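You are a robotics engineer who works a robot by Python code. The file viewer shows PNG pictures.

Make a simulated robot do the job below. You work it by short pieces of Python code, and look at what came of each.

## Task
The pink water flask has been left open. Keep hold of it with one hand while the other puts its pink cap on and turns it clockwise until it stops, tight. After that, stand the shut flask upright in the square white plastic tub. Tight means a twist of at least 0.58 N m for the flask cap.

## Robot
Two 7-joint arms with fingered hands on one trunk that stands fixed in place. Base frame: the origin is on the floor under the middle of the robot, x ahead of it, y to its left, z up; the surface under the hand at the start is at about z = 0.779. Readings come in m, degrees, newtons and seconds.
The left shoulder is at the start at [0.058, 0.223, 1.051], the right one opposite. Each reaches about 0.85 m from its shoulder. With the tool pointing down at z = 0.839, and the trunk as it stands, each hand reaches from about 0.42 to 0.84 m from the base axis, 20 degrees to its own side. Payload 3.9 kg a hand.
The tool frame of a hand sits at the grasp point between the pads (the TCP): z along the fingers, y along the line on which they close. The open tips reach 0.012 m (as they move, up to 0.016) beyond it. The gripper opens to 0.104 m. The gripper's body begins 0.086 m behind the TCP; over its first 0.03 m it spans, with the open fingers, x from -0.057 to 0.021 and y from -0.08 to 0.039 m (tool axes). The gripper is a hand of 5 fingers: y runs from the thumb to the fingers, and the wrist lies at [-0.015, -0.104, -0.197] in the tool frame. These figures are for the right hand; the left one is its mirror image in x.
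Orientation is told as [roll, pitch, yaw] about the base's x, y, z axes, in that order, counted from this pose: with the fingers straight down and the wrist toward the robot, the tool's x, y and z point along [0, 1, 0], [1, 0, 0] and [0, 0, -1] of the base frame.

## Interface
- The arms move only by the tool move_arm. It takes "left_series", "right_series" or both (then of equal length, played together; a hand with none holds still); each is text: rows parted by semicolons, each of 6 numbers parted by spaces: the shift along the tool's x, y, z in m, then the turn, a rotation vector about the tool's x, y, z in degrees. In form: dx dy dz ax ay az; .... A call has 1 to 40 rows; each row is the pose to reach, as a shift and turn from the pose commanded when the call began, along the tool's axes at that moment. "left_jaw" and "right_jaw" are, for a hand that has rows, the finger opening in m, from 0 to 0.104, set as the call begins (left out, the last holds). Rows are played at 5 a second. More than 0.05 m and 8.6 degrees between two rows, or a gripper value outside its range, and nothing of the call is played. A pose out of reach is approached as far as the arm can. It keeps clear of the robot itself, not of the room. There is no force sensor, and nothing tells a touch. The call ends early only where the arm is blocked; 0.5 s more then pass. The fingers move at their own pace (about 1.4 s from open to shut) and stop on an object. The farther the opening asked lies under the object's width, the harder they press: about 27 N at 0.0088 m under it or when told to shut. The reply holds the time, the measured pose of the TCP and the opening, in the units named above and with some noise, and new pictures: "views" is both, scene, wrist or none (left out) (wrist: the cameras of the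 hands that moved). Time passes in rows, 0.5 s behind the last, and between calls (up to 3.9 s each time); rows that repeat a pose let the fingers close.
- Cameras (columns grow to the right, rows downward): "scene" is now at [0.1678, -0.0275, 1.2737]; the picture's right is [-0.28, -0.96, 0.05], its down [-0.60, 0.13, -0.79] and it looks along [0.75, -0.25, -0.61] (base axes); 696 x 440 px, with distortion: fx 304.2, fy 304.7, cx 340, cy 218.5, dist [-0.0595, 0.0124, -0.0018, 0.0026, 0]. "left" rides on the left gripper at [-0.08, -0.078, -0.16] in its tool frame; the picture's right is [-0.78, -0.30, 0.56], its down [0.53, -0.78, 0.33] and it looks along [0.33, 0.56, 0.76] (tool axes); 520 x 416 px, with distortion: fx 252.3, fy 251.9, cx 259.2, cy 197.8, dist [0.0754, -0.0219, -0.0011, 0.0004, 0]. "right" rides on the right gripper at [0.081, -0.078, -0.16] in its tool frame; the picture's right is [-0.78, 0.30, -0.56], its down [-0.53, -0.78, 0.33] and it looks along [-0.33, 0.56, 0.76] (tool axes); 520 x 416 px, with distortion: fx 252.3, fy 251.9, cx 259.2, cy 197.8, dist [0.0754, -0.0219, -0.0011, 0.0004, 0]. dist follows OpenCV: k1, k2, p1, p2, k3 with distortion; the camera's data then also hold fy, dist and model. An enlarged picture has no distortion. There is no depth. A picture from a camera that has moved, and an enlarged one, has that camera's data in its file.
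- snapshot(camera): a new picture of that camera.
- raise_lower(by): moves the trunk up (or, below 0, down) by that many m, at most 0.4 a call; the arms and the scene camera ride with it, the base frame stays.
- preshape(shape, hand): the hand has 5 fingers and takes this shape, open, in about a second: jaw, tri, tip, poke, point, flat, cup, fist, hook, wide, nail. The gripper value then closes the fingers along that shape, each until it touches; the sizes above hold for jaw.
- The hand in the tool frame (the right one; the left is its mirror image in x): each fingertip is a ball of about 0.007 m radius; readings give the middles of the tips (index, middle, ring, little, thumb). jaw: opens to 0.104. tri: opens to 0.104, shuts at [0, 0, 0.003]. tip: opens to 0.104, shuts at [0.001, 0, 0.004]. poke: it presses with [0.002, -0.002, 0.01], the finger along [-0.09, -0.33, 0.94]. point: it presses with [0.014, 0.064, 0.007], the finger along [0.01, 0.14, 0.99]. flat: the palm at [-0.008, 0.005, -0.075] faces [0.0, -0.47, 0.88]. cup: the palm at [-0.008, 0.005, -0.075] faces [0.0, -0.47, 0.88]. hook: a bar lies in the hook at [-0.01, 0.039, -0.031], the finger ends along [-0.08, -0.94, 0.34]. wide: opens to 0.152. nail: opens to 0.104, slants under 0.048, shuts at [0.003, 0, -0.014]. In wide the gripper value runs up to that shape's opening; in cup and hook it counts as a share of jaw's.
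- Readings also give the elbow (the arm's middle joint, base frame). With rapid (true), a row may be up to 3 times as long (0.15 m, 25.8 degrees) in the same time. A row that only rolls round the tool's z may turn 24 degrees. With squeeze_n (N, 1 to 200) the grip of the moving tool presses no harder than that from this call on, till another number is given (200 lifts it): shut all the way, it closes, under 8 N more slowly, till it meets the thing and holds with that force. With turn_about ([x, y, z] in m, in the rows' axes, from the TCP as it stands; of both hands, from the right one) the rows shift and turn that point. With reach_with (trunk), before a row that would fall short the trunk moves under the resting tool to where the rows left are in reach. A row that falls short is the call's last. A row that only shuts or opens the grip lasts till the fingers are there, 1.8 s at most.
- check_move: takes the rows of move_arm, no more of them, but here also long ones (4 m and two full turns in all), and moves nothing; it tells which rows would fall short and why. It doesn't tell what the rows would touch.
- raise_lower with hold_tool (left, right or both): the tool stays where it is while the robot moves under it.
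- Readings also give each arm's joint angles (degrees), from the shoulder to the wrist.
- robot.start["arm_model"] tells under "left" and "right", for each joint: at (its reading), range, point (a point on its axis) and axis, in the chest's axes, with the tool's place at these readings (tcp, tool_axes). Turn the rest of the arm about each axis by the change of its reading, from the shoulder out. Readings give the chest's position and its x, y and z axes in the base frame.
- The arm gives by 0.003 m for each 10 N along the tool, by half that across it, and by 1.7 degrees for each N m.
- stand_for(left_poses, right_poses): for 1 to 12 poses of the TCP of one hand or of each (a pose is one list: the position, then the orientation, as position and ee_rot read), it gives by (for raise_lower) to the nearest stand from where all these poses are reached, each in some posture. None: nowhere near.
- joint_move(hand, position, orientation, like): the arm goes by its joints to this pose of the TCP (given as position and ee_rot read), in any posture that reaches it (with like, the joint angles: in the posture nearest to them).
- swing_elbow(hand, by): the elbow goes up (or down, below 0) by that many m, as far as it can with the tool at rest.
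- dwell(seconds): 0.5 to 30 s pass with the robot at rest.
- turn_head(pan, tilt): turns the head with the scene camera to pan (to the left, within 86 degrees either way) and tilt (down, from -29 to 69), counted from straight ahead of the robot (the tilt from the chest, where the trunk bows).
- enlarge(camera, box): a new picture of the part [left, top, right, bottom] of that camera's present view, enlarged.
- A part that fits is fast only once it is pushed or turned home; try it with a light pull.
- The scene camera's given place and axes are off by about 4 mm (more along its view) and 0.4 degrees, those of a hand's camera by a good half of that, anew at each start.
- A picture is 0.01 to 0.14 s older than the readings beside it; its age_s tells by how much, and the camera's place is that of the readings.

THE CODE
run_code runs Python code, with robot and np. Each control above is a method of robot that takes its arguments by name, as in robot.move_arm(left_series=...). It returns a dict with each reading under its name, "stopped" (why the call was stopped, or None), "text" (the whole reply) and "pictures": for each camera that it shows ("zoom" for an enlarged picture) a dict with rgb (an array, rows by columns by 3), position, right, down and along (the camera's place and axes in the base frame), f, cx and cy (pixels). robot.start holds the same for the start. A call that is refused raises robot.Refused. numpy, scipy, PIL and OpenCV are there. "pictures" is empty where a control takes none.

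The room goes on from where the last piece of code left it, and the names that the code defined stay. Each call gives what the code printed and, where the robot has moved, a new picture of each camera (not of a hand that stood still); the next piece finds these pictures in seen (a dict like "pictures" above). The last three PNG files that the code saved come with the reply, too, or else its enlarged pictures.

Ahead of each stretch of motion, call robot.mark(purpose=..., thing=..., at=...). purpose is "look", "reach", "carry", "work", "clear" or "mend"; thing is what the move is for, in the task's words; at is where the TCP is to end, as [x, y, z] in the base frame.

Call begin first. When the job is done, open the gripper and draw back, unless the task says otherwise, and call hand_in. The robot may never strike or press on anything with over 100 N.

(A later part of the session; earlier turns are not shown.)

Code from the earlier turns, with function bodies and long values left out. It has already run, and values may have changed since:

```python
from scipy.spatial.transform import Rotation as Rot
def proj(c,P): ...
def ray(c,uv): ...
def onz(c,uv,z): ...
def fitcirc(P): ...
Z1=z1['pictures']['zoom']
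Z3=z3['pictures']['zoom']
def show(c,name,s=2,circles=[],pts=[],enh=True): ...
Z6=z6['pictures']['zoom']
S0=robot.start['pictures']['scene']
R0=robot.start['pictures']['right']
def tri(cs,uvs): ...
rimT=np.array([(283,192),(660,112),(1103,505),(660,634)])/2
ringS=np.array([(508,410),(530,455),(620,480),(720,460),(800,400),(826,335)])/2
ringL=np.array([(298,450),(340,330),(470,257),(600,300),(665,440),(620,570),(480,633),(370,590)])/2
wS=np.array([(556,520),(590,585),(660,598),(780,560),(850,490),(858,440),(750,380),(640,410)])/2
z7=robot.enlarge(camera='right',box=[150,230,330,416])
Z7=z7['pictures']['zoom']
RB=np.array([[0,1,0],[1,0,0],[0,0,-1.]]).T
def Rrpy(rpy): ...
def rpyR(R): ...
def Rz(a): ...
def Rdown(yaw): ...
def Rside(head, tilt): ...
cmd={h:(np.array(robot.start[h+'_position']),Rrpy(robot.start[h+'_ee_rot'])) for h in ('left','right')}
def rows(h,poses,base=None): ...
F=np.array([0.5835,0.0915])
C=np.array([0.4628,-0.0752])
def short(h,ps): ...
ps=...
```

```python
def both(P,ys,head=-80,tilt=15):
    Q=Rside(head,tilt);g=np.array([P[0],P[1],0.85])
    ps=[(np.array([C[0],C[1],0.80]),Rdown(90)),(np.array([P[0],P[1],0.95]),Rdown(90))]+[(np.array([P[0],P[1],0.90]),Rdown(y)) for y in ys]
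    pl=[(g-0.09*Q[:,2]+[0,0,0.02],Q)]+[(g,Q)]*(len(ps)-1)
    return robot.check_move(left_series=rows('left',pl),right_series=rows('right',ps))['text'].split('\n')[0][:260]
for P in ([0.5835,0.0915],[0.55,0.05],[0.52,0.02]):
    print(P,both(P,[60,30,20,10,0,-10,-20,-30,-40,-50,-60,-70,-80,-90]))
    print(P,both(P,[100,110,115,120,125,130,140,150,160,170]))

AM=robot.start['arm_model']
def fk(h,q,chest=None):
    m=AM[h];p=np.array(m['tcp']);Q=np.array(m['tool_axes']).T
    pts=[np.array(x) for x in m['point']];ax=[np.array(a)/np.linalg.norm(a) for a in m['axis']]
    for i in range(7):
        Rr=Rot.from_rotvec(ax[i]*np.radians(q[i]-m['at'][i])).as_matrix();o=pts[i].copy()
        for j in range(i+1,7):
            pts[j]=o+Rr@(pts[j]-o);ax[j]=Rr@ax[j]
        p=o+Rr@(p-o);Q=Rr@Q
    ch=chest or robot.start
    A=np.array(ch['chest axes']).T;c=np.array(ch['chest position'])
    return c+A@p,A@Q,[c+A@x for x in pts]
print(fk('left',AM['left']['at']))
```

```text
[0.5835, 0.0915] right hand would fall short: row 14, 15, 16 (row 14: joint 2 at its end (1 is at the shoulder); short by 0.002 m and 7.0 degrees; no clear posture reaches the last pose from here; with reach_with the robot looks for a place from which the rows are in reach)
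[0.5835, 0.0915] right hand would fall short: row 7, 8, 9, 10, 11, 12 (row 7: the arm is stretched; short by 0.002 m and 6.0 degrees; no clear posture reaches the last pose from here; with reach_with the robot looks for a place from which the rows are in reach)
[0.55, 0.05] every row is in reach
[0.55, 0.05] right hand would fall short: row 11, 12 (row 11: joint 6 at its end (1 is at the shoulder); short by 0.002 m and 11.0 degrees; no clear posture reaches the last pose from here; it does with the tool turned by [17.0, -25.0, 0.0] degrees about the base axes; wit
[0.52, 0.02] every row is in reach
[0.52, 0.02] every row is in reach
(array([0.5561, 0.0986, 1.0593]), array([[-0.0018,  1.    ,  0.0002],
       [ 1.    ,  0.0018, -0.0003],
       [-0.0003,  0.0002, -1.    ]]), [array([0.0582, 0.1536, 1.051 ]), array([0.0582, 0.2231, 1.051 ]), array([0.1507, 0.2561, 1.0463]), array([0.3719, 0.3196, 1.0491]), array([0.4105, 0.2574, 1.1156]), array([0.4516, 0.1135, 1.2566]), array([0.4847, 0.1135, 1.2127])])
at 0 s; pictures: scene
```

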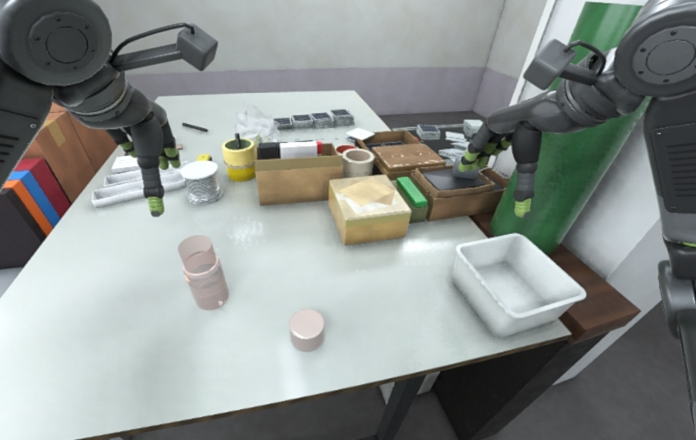

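```python
from scipy.spatial.transform import Slerp
from scipy.interpolate import CubicSpline
def ease(n):
    t=np.arange(1,n+1)/n
    a=0.25;v=1/(1-a)
    return np.where(t<a,v*t*t/(2*a),np.where(t>1-a,1-v*(1-t)**2/(2*a),v*(t-a/2)))
def bez(pts,s):
    pts=[np.array(p,float) for p in pts]
    while len(pts)>1: pts=[(1-s)*a+s*b for a,b in zip(pts[:-1],pts[1:])]
    return pts[0]
def path(h,ctrl,Q,n,rs=1.0):
    p0,Q0=cmd[h];w=Rot.from_matrix(Q0.T@Q).as_rotvec()
    return [(bez([p0]+list(ctrl),s),Q0@Rot.from_rotvec(w*min(1,s/rs)).as_matrix()) for s in ease(n)]
def steps(h,ps):
    a=[cmd[h]]+list(ps)
    return max(np.linalg.norm(x[0]-y[0]) for x,y in zip(a[:-1],a[1:])),max(np.degrees(Rot.from_matrix(x[1].T@y[1]).magnitude()) for x,y in zip(a[:-1],a[1:]))
def rep(r):
    for h in ('left','right'):
        p=np.array(r[h+'_position']);Q=Rrpy(r[h+'_ee_rot'])
        print(h,'p',p,'rpy',r[h+'_ee_rot'],'w',r[h+'_grip_width'],'| dp mm',np.round((p-cmd[h][0])*1000,1),'drot',np.round(Rot.from_matrix(Q@cmd[h][1].T).as_rotvec(degrees=True),2),'elbow',r[h+'_elbow'])
    print('t',r['time_s'],'stopped',r['stopped'])
def go(left=None,right=None,**kw):
    global last
    a={}
    if left is not None and right is not None:
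        n=max(len(left),len(right));left=list(left)+[left[-1]]*(n-len(left));right=list(right)+[right[-1]]*(n-len(right))
    if left is not None:a['left_series']=rows('left',left)
    if right is not None:a['right_series']=rows('right',right)
    r=robot.move_arm(**a,**kw)
    if left is not None:cmd['left']=(np.array(left[-1][0]),left[-1][1])
    if right is not None:cmd['right']=(np.array(right[-1][0]),right[-1][1])
    last=r;rep(r)
    if r['stopped'] or 'short' in r['text']: print(r['text'])
    return r
def chk(left=None,right=None):
    a={}
    if left is not None:a['left_series']=rows('left',left);print('L steps',steps('left',left))
    if right is not None:a['right_series']=rows('right',right);print('R steps',steps('right',right))
    t=robot.check_move(**a)['text'].split('\n')[0];print(t);return 'every row' in t
QL=Rside(-75,12)
gL=np.array([F[0],F[1],0.841])+0.006*QL[:,2]
preL=gL-0.085*QL[:,2]
preR=np.array([C[0],C[1],0.865])
pl=path('left',[[0.545,0.17,1.05],preL-0.05*QL[:,2]+[0,0,0.04],preL],QL,20,rs=0.95)
pr=path('right',[[0.46,-0.17,1.02],[C[0],C[1],0.95],preR],Rdown(105),20,rs=0.95)
ok=chk(pl,pr)
for p,Q in pl: print(p,rpyR(Q))
if ok:
    robot.mark(purpose='reach',thing='pink water flask (left hand) and its pink cap (right hand)',at=[float(v) for v in preR])
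    r=robot.preshape(shape='tri',hand='right');print(r['right_fingertips'])
    r=go(pl,pr,right_jaw=0.088,left_jaw=0.104)
    print(r['text'])
```

```text
L steps (np.float64(0.017991081151615997), np.float64(5.564754938598457))
R steps (np.float64(0.028929324091065897), np.float64(7.361414340303853))
every row is in reach
[0.5584 0.0985 1.0571] [-0.4448  0.0286  0.1877]
[0.5576 0.1028 1.0564] [-2.0797 -0.1806  0.4547]
[0.5564 0.1098 1.0546] [-4.8068 -0.512   0.9128]
[0.555  0.1193 1.0506] [-8.6294 -0.9386  1.5795]
[0.5534 0.1307 1.0435] [-13.5518  -1.42     2.4759]
[0.5521 0.1425 1.033 ] [-19.0304  -1.8625   3.5166]
[0.5513 0.1531 1.0204] [-24.5175  -2.2035   4.595 ]
[0.5509 0.1623 1.006 ] [-30.0111  -2.4398   5.7013]
[0.5509 0.1703 0.9903] [-35.5091  -2.5692   6.8253]
[0.5512 0.1767 0.9735] [-41.0088  -2.5904   7.9566]
[0.5519 0.1815 0.9562] [-46.5078  -2.5031   9.0848]
[0.553  0.1846 0.9387] [-52.0034  -2.3083  10.1992]
[0.5543 0.1858 0.9214] [-57.4933  -2.0078  11.2897]
[0.5559 0.1852 0.9048] [-62.9754  -1.6046  12.3462]
[0.5578 0.1825 0.8892] [-68.4481  -1.1023  13.3592]
[0.5597 0.1782 0.8764] [-73.3647  -0.5696  14.2261]
[0.5613 0.1737 0.8674] [-77.1826  -0.105   14.8668]
[0.5625 0.1697 0.8616] [-78.   0.  15.]
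[0.5632 0.1671 0.8584] [-78.   0.  15.]
[0.5635 0.1661 0.8574] [-78.   0.  15.]
[[0.0088, 0.0583, 0.003], [-0.0091, 0.0587, 0.0034], [-0.0249, -0.0066, -0.0501], [-0.0356, -0.0095, -0.0568], [-0.0009, -0.0584, 0.0018]]
left p [0.5615 0.1666 0.8579] rpy [-78.2, 0.2, 15.1] w 0.1037 | dp mm [-2.   0.5  0.5] drot [-0.25  0.14  0.1 ] elbow [0.1361, 0.445, 0.8203]
right p [ 0.4602 -0.0746  0.8652] rpy [0.0, 0.1, 105.0] w 0.0876 | dp mm [-2.6  0.6  0.2] drot [-0.1  -0.03  0.  ] elbow [0.3216, -0.3766, 0.9304]
t 6.2 stopped None
time_s: 6.2
left_position: [0.5615, 0.1666, 0.8579]
left_ee_rot: [-78.2, 0.2, 15.1]
left_grip_width: 0.1037
left_shape: jaw
left_fingertips: [[-0.006, 0.0582, 0.0023], [0.011, 0.0591, 0.004], [0.0283, 0.0601, 0.0007], [0.0433, 0.0568, -0.0185], [0.0, -0.0583, 0.0018]]
left_joint angles: [23.8, 43.1, -16.9, 108.3, 73.0, -27.4, 57.4]
left_elbow: [0.1361, 0.445, 0.8203]
right_position: [0.4602, -0.0746, 0.8652]
right_ee_rot: [0.0, 0.1, 105.0]
right_grip_width: 0.0876
right_shape: tri
right_fingertips: [[0.0093, 0.0506, 0.0044], [-0.0079, 0.0516, 0.0034], [-0.025, -0.0072, -0.0545], [-0.0362, -0.0083, -0.0616], [0.0006, -0.0512, 0.0032]]
right_joint angles: [72.0, 30.4, -48.0, 97.3, 95.7, -92.9, -44.8]
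right_elbow: [0.3216, -0.3766, 0.9304]
left joints allow a turn about the tool's z of: [0.0, -150.0]
right joints allow a turn about the tool's z of: [200.0, -140.0]
trunk travel left (down, up): [-0.175, 0.216]
chest position: [0.0194, -0.0002, 1.0568]
chest axes: [[0.9858, -0.0001, -0.1677], [0.0, 1.0, -0.0006], [0.1677, 0.0006, 0.9858]]
head pan, tilt: [-16.4, 28.3]
at 6 s; pictures: scene, right, left
```

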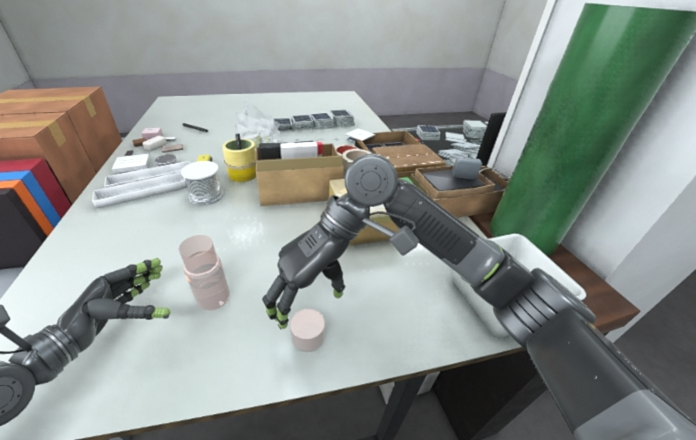

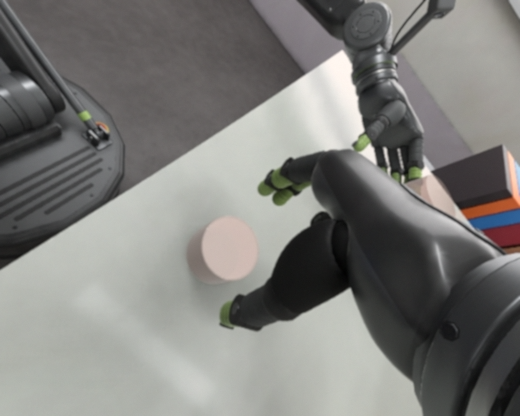

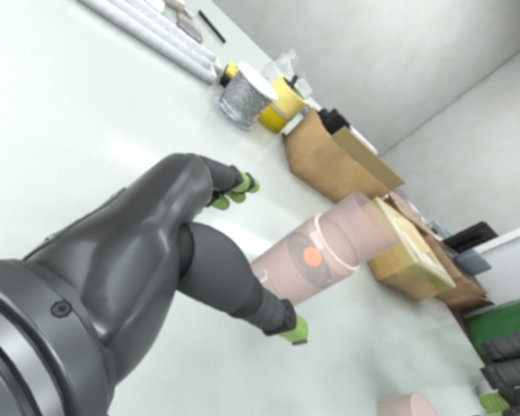

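```python
ZA=robot.enlarge(camera='left',box=[240,175,410,315])['pictures']['zoom']
ZB=robot.enlarge(camera='right',box=[175,205,275,295])['pictures']['zoom']
show(ZA,'a.png',circles=[(F[0],F[1],0.916,0.027),(F[0],F[1],0.877,0.030),(F[0],F[1],0.779,0.032)])
show(ZB,'b.png',circles=[(C[0],C[1],0.779,0.0298),(C[0],C[1],0.818,0.0298)])
show(ZA,'c.png')
print(ZA['position'],ZB['position'])
```

```text
[0.4508 0.2827 0.9685] [ 0.4042 -0.1712  1.0251]
at 6 s; pictures: a.png, b.png, c.png
```

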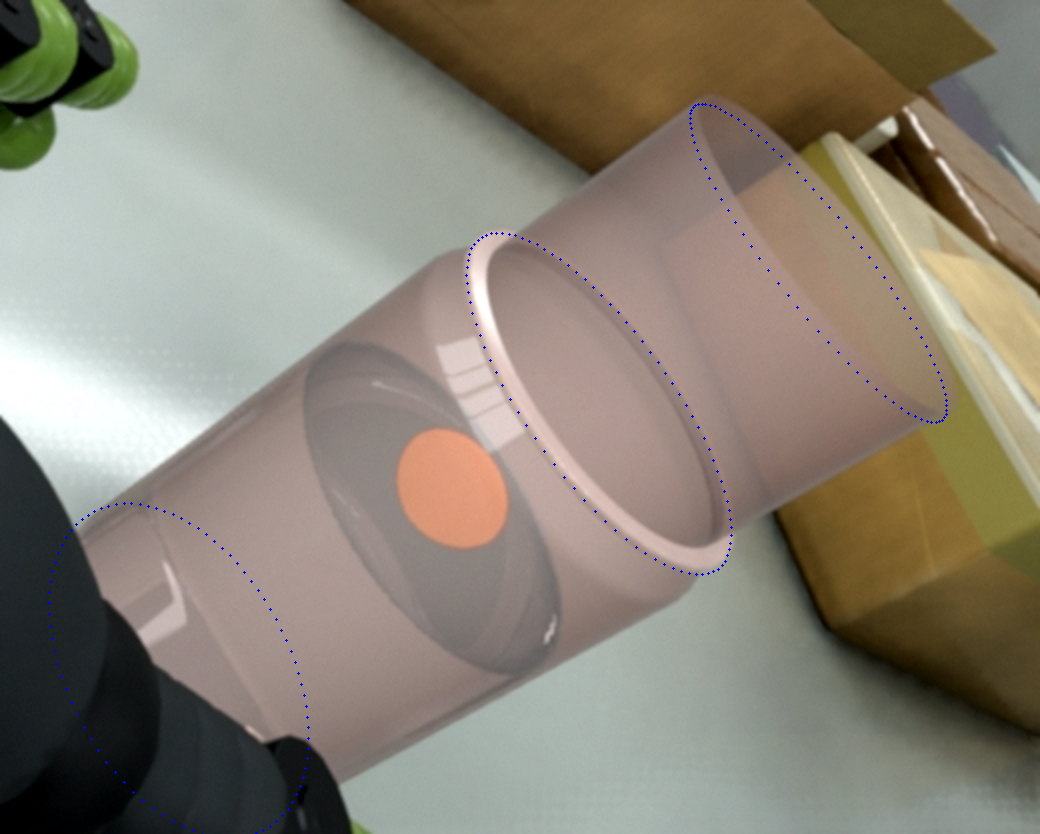

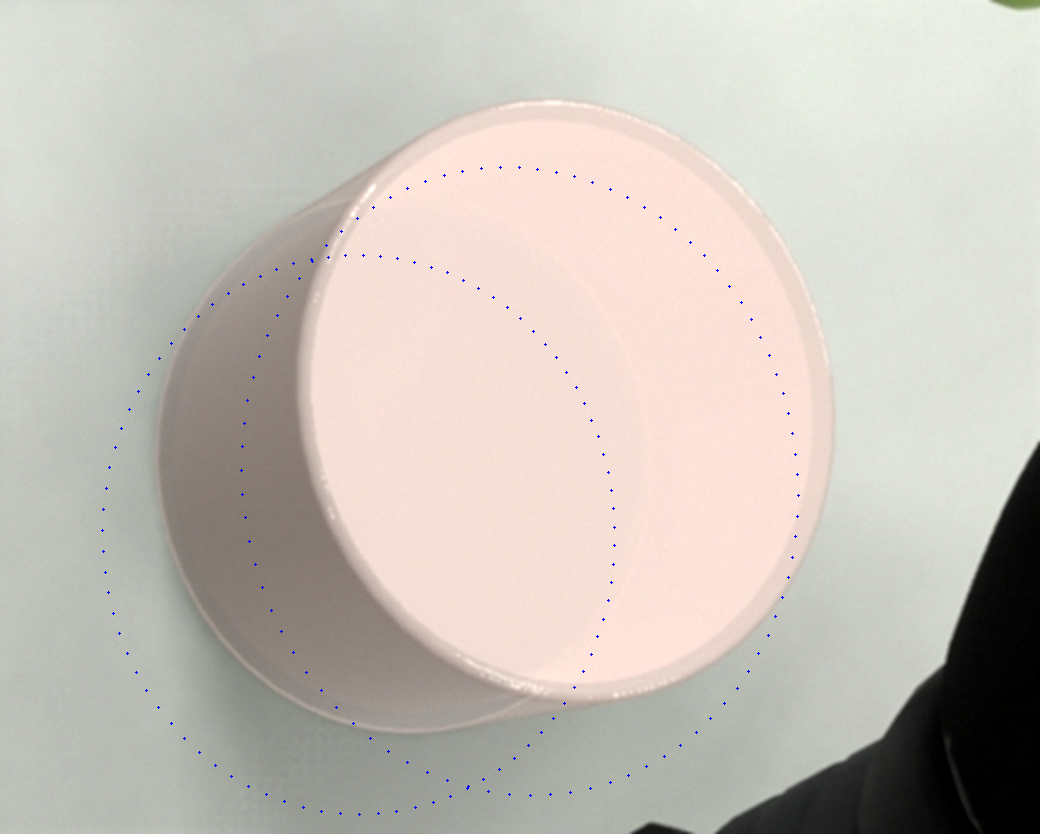

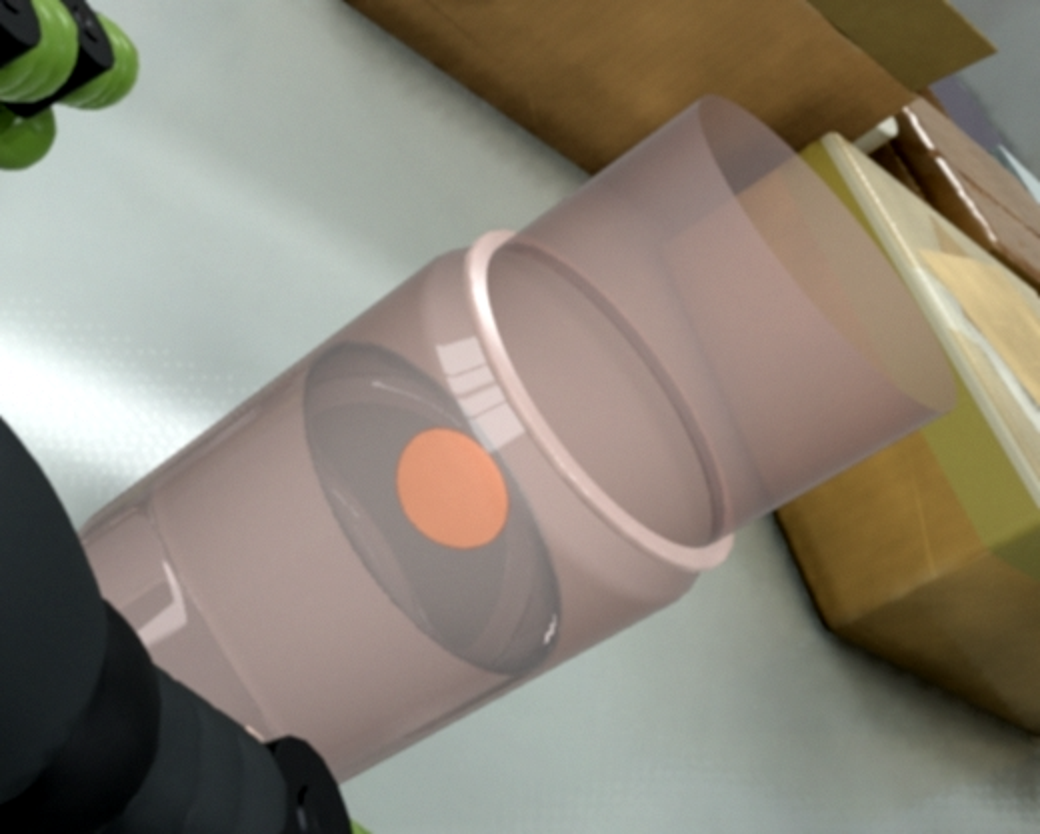

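```python
cT=np.array([(298,370),(320,255),(400,150),(550,99),(690,145),(790,255),(835,420),(800,575),(700,675),(580,700),(460,660),(345,545)])/2
cB=np.array([(215,290),(170,365),(157,455),(180,570),(250,670),(330,718),(410,733),(480,722)])/2
for z in (0.775,0.779,0.783): print('bot',z,fitcirc(onz(ZB,cB,z)))
for z in (0.814,0.818,0.822): print('top',z,fitcirc(onz(ZB,cT,z)))
def tipsW(r,h):
    return np.array(r[h+'_position'])+np.array(r[h+'_fingertips'])@Rrpy(r[h+'_ee_rot']).T
tR=tipsW(last,'right');tL=tipsW(last,'left')
ZC=robot.enlarge(camera='scene',box=[250,270,360,360])['pictures']['zoom']
show(ZC,'a.png',pts=list(tR),enh=False)
ZD=robot.enlarge(camera='right',box=[190,160,330,340])['pictures']['zoom']
show(ZD,'b.png',pts=list(tR),enh=False)
ZE=robot.enlarge(camera='scene',box=[110,230,240,330])['pictures']['zoom']
show(ZE,'c.png',pts=list(tL),enh=False)
print(ZC['position'],ZC['along'])
```

```text
bot 0.775 (array([ 0.4628, -0.0645]), np.float64(0.029882412187976853), np.float64(0.0001263958584003413))
bot 0.779 (array([ 0.4618, -0.0663]), np.float64(0.029404484763944413), np.float64(0.00012437433327597538))
bot 0.783 (array([ 0.4609, -0.068 ]), np.float64(0.028926557339898917), np.float64(0.00012235280815162396))
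top 0.814 (array([ 0.4629, -0.0637]), np.float64(0.030282855381745216), np.float64(0.0002811610712121657))
top 0.818 (array([ 0.4618, -0.0657]), np.float64(0.02970904476341882), np.float64(0.0002758335284132537))
top 0.822 (array([ 0.4607, -0.0677]), np.float64(0.029135234145101725), np.float64(0.00027050598561435))
[ 0.1669 -0.0252  1.2743] [ 0.7529 -0.2483 -0.6096]
at 6 s; pictures: a.png, b.png, c.png
```

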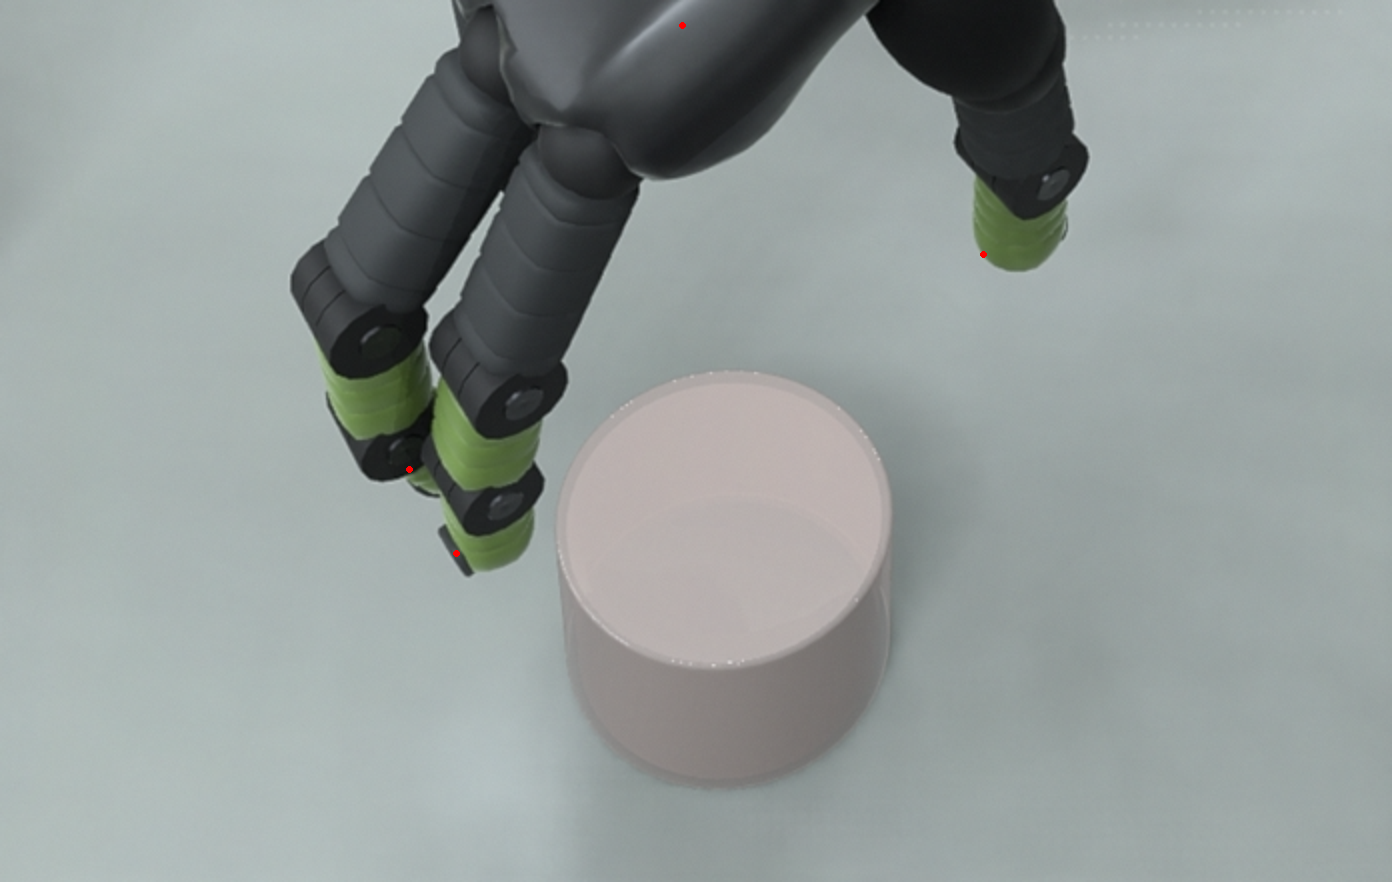

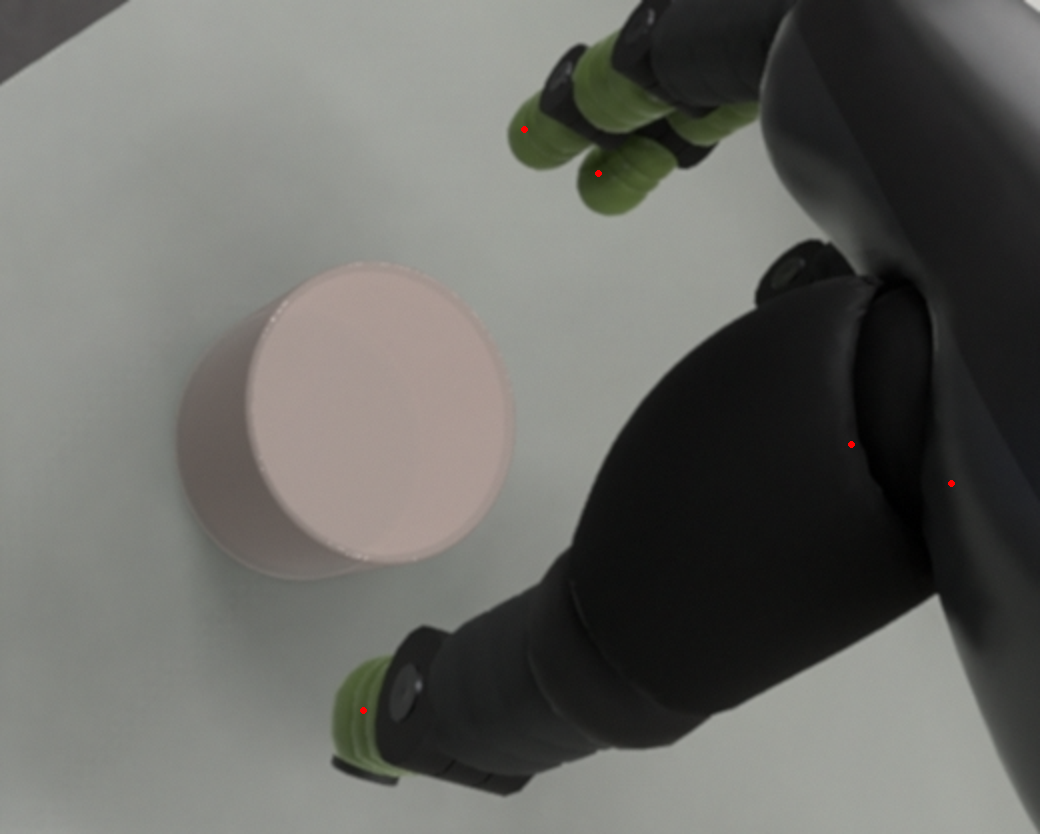

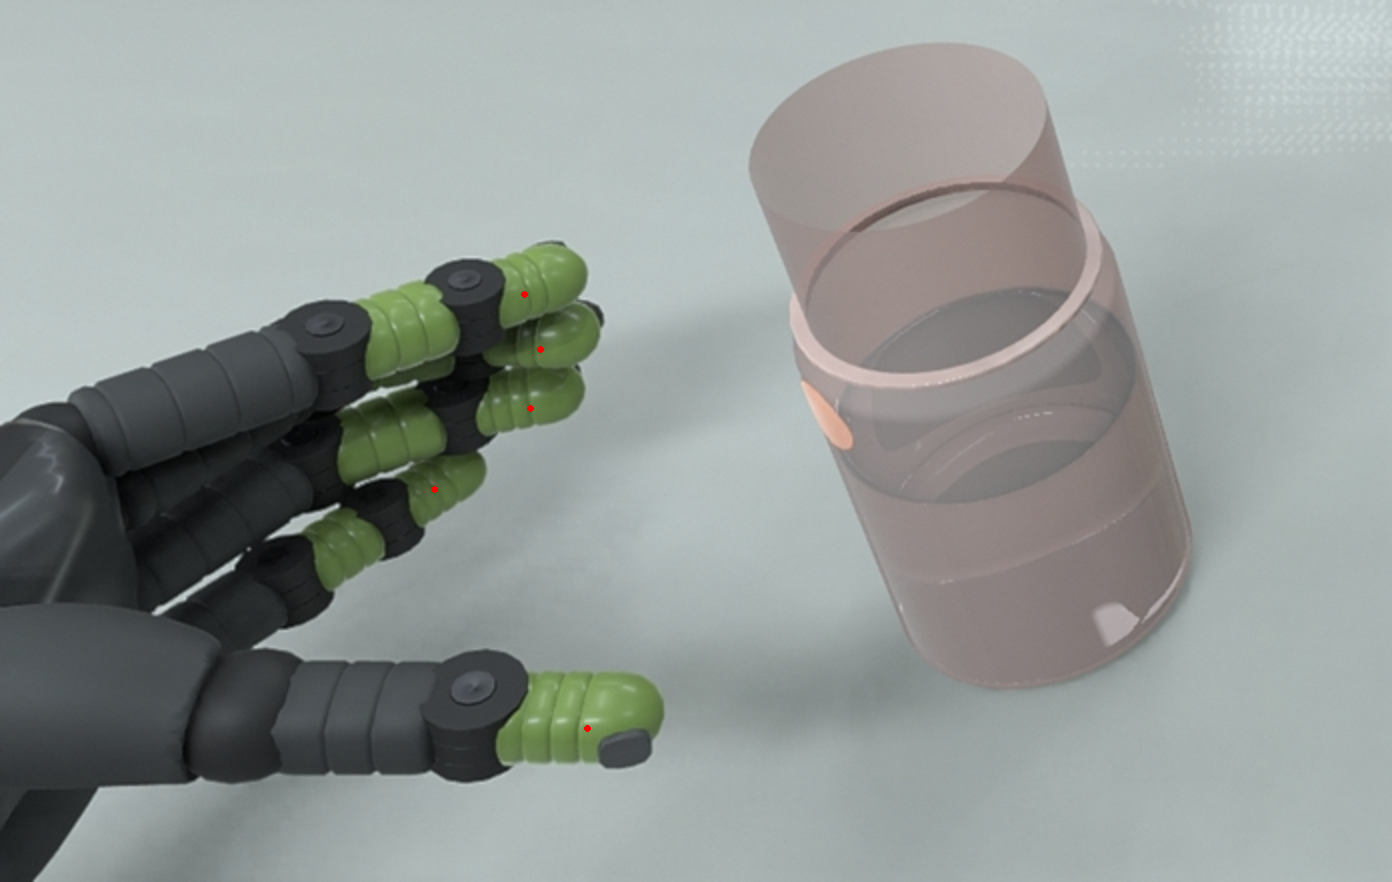

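```python
# take the measured poses as the base for the next rows
for h in ('left','right'):
    cmd[h]=(np.array(last[h+'_position']),cmd[h][1])
F=np.array([0.584,0.093]);C=np.array([0.4615,-0.0675])
gL=np.array([F[0],F[1],0.8425])+0.008*QL[:,2]
gR=np.array([C[0],C[1],0.804])
pl=path('left',[gL-0.03*QL[:,2],gL],QL,7)
pr=path('right',[gR+[0,0,0.035],gR],Rdown(105),7)
robot.mark(purpose='reach',thing='pink water flask (left hand) and its pink cap (right hand)',at=[float(v) for v in gR])
r=go(pl,pr)
ZA=robot.enlarge(camera='scene',box=[140,225,260,325])['pictures']['zoom']
ZB=robot.enlarge(camera='right',box=[190,160,340,340])['pictures']['zoom']
```

```text
left p [0.5854 0.0855 0.8413] rpy [-78.2, 0.2, 15.0] w 0.1037 | dp mm [-0.6  0.1  0.5] drot [-0.24  0.14  0.  ] elbow [0.1701, 0.373, 0.7835]
right p [ 0.4639 -0.0685  0.8049] rpy [0.1, 0.1, 105.0] w 0.0876 | dp mm [ 2.4 -1.   0.9] drot [-0.12  0.07 -0.  ] elbow [0.309, -0.3751, 0.9]
t 8.0 stopped None
at 8 s; pictures: scene, right, left, 045_zoom.png, 046_zoom.png
```

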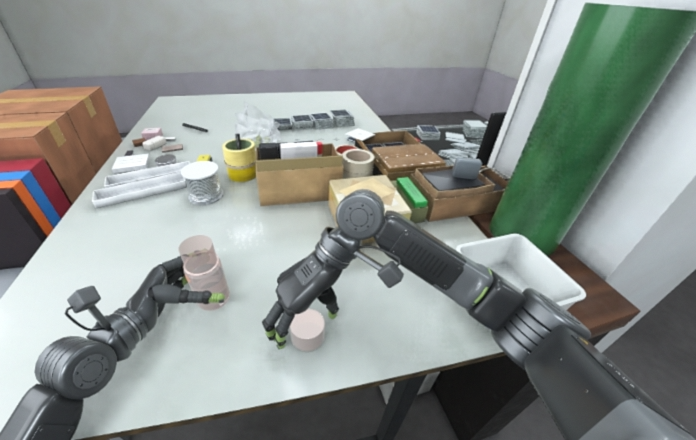

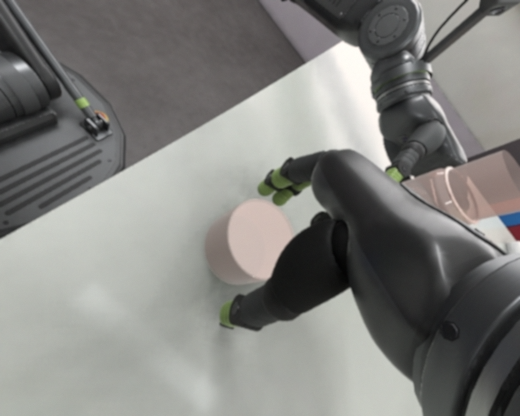

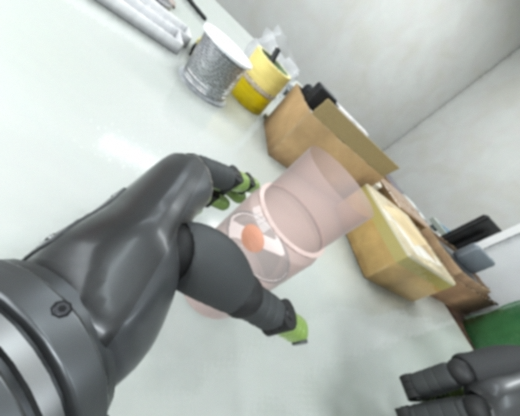

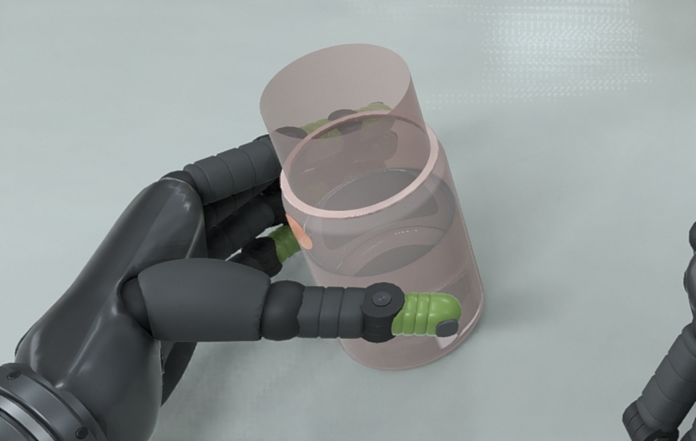

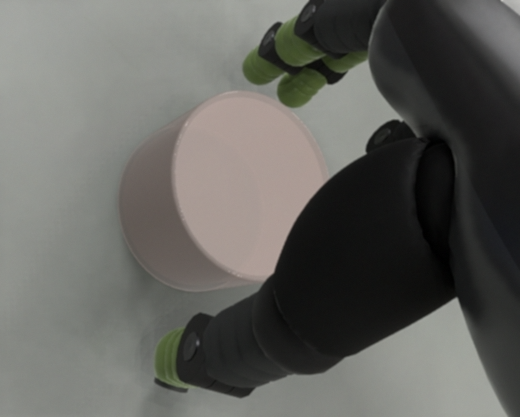

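```python
for i in range(6):
    s=robot.snapshot(camera='right')
    print({k:s.get(k) for k in ('time_s','left_position','right_position','right_ee_rot','chest position')},s['pictures']['right']['position'])
print(s['text'])
cT=np.array([(172,158),(185,120),(235,91),(280,101),(315,140),(195,242),(240,276),(177,200)])
cB=np.array([(135,157),(120,200),(132,250),(160,280),(195,291)])
print(fitcirc(onz(ZB,cT,0.818)),fitcirc(onz(ZB,cB,0.779)),ZB['position'])
```

```text
{'time_s': None, 'left_position': None, 'right_position': None, 'right_ee_rot': None, 'chest position': None} [ 0.4049 -0.1641  0.9646]
{'time_s': None, 'left_position': None, 'right_position': None, 'right_ee_rot': None, 'chest position': None} [ 0.4049 -0.1641  0.9646]
{'time_s': None, 'left_position': None, 'right_position': None, 'right_ee_rot': None, 'chest position': None} [ 0.4049 -0.1641  0.9646]
{'time_s': None, 'left_position': None, 'right_position': None, 'right_ee_rot': None, 'chest position': None} [ 0.4049 -0.1641  0.9646]
{'time_s': None, 'left_position': None, 'right_position': None, 'right_ee_rot': None, 'chest position': None} [ 0.4049 -0.1641  0.9646]
{'time_s': None, 'left_position': None, 'right_position': None, 'right_ee_rot': None, 'chest position': None} [ 0.4049 -0.1641  0.9646]
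taken
(array([ 0.4598, -0.0662]), np.float64(0.029455408323394185), np.float64(0.0002689914986496847)) (array([ 0.4605, -0.0675]), np.float64(0.0283045637668147), np.float64(5.625650219230827e-05)) [ 0.4049 -0.1641  0.9646]
at 8 s; pictures: none, as the robot has not moved
```

```python
cmd['right']=(cmd['right'][0]+[0.0018,-0.0008,0.0002],cmd['right'][1])
cmd['left']=(cmd['left'][0]+[0.0012,-0.0005,-0.0005],cmd['left'][1])
gR=np.array([0.4598,-0.0678,0.804]);gL=cmd['left'][0]+[-0.0008,0,0]
r=go([(gL,QL)]*5,[(gR,Rdown(105))]*5,left_jaw=0.0,right_jaw=0.0)
print(r['left_fingertips'],r['right_fingertips'])
ZA=robot.enlarge(camera='left',box=[180,130,390,330])['pictures']['zoom']
ZB=robot.enlarge(camera='right',box=[190,170,330,320])['pictures']['zoom']
ZC=robot.enlarge(camera='scene',box=[140,225,260,325])['pictures']['zoom']
show(ZA,'a.png');show(ZB,'b.png');show(ZC,'c.png')
```

```text
left p [0.5853 0.0859 0.8412] rpy [-78.1, 0.2, 15.1] w 0.0628 | dp mm [-1.1  1.   0.9] drot [-0.15  0.17  0.1 ] elbow [0.1701, 0.373, 0.7835]
right p [ 0.46   -0.0684  0.8055] rpy [0.0, 0.1, 105.0] w 0.0561 | dp mm [ 0.2 -0.6  1.5] drot [-0.1  -0.03 -0.  ] elbow [0.3041, -0.3761, 0.9004]
t 9.4 stopped None
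[[-0.0057, 0.0367, 0.0036], [0.0119, 0.0377, 0.0045], [0.0266, 0.0385, -0.0001], [0.0424, 0.0445, -0.0132], [0.0006, -0.0399, 0.0027]] [[0.0081, 0.0333, 0.0042], [-0.0084, 0.0335, 0.0047], [-0.025, -0.0072, -0.0545], [-0.0362, -0.0083, -0.0616], [-0.0002, -0.0382, 0.0032]]
at 10 s; pictures: scene, right, left, a.png, b.png, c.png
```

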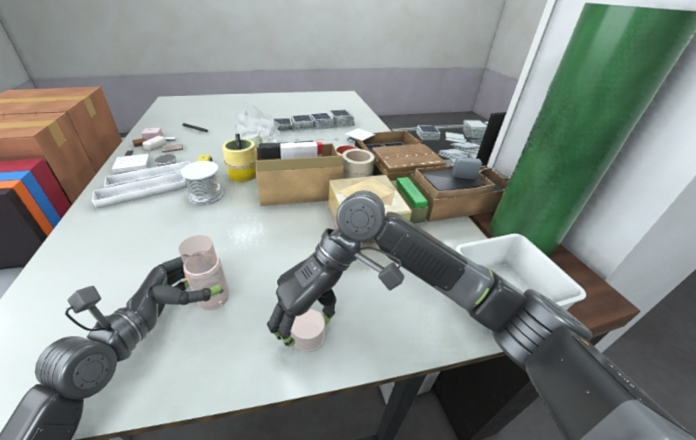

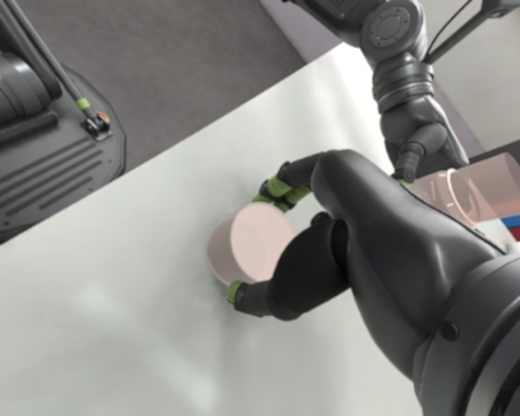

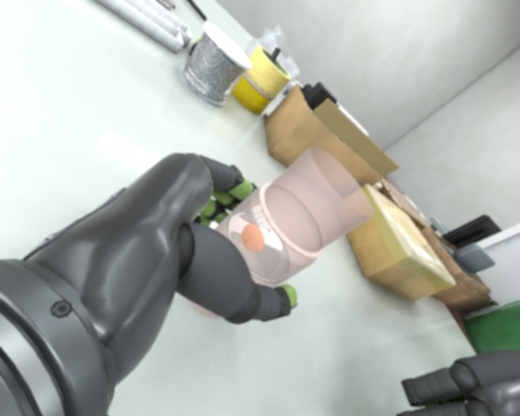

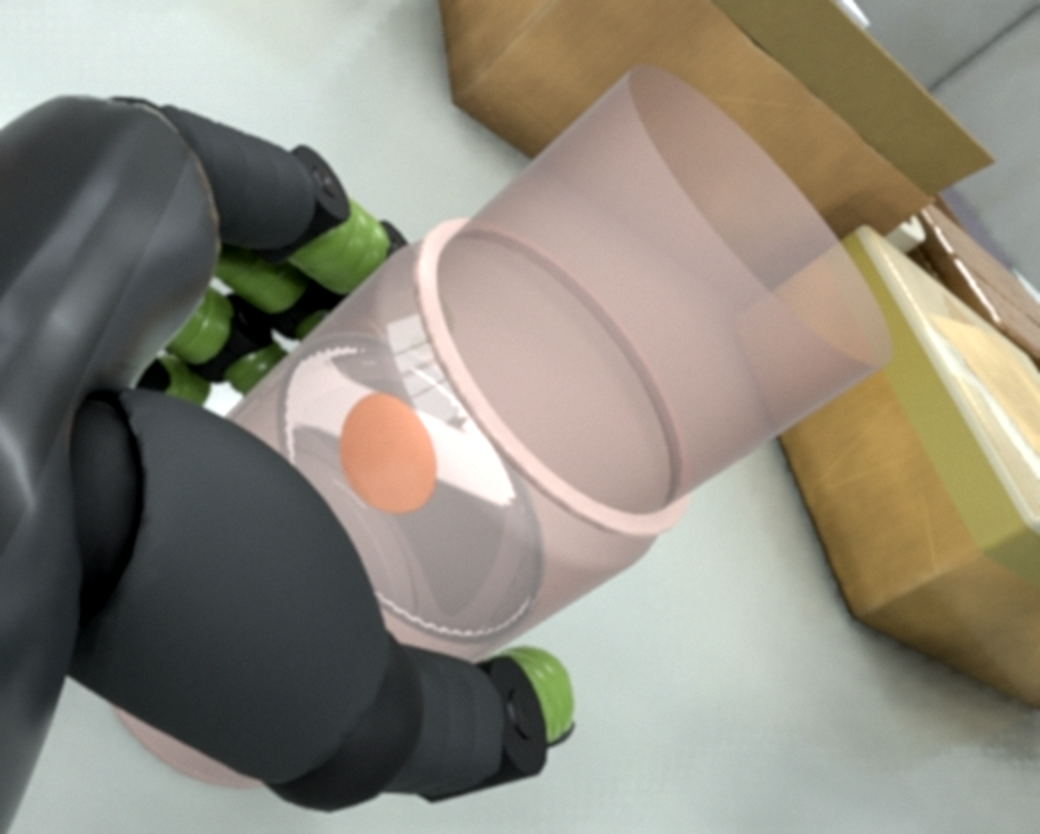

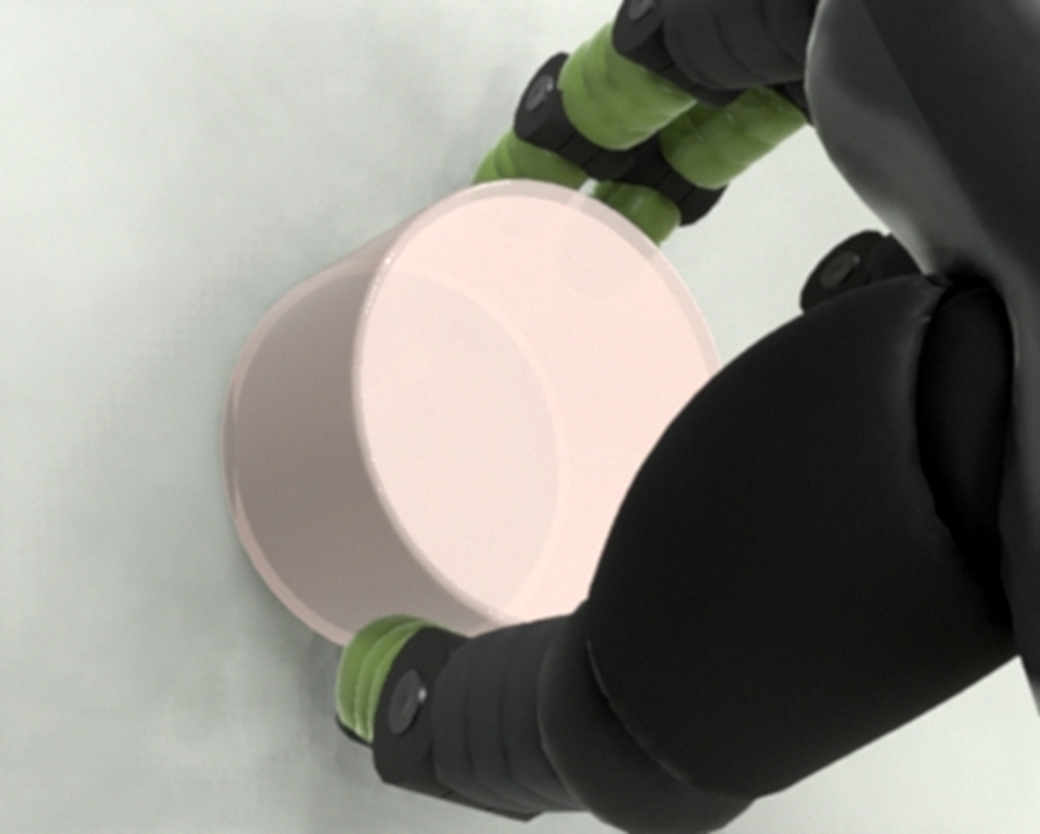

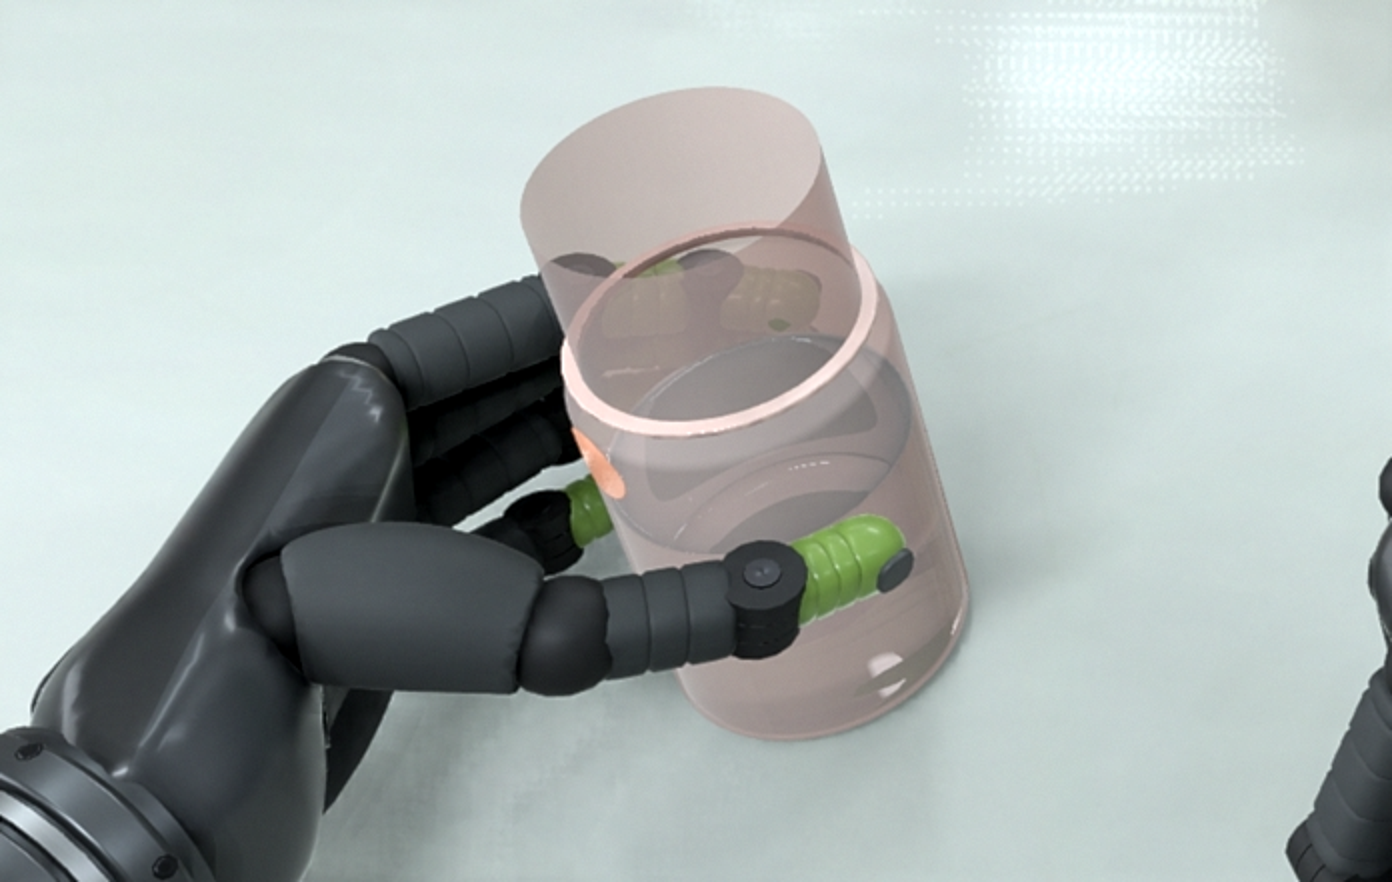

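```python
QR=Rdown(105)
capoff=np.array([0,-0.0019,0])   # cap axis in the right tool frame
hov=np.array([F[0],F[1],0.954])-QR@capoff
pr=path('right',[gR+[0,0,0.10],gR+[0.01,0.015,0.19],hov+[-0.02,-0.025,0.035],hov],QR,15)
for p,Q in pr: print(p, round(np.linalg.norm(p[:2]-F),3))
if chk(None,pr):
    robot.mark(purpose='carry',thing='pink cap',at=[float(v) for v in hov])
    r=go(None,pr)
    print(r['right_fingertips'])
    ZA=robot.enlarge(camera='left',box=[270,80,450,260])['pictures']['zoom']
    ZB=robot.enlarge(camera='right',box=[180,170,330,320])['pictures']['zoom']
    ZC=robot.enlarge(camera='scene',box=[145,200,245,290])['pictures']['zoom']
    show(ZA,'a.png');show(ZB,'b.png');show(ZC,'c.png')
```

```text
[ 0.4598 -0.0678  0.8087] 0.203
[ 0.46   -0.0676  0.8228] 0.203
[ 0.4608 -0.0664  0.8456] 0.201
[ 0.4636 -0.0625  0.8753] 0.197
[ 0.4694 -0.0547  0.9041] 0.187
[ 0.4782 -0.0428  0.9286] 0.172
[ 0.4902 -0.0269  0.9481] 0.152
[ 0.5049 -0.0075  0.9623] 0.128
[0.5216 0.0145 0.971 ] 0.1
[0.5393 0.0377 0.9743] 0.071
[0.5566 0.0602 0.9725] 0.043
[0.5707 0.0785 0.9666] 0.02
[0.5788 0.0889 0.9602] 0.007
[0.5825 0.0936 0.9556] 0.002
[0.5835 0.0948 0.954 ] 0.002
R steps (np.float64(0.030354555032201583), np.float64(0.0))
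every row is in reach
left p [0.5862 0.0855 0.8427] rpy [-78.0, 0.0, 15.1] w 0.0453 | dp mm [-0.2  0.6  2.4] drot [0.  0.  0.1] elbow [0.1688, 0.3729, 0.7792]
right p [0.5848 0.0962 0.9528] rpy [0.0, 0.2, 105.0] w 0.0457 | dp mm [ 1.3  1.4 -1.2] drot [-0.19 -0.05  0.  ] elbow [0.3805, -0.1692, 1.0744]
t 13.6 stopped None
[[0.0088, 0.0326, 0.0042], [-0.0092, 0.0318, 0.0041], [-0.0247, -0.0053, -0.0645], [-0.0365, -0.0054, -0.0698], [0.0003, -0.0339, 0.0034]]
at 14 s; pictures: scene, right, left, a.png, b.png, c.png
```

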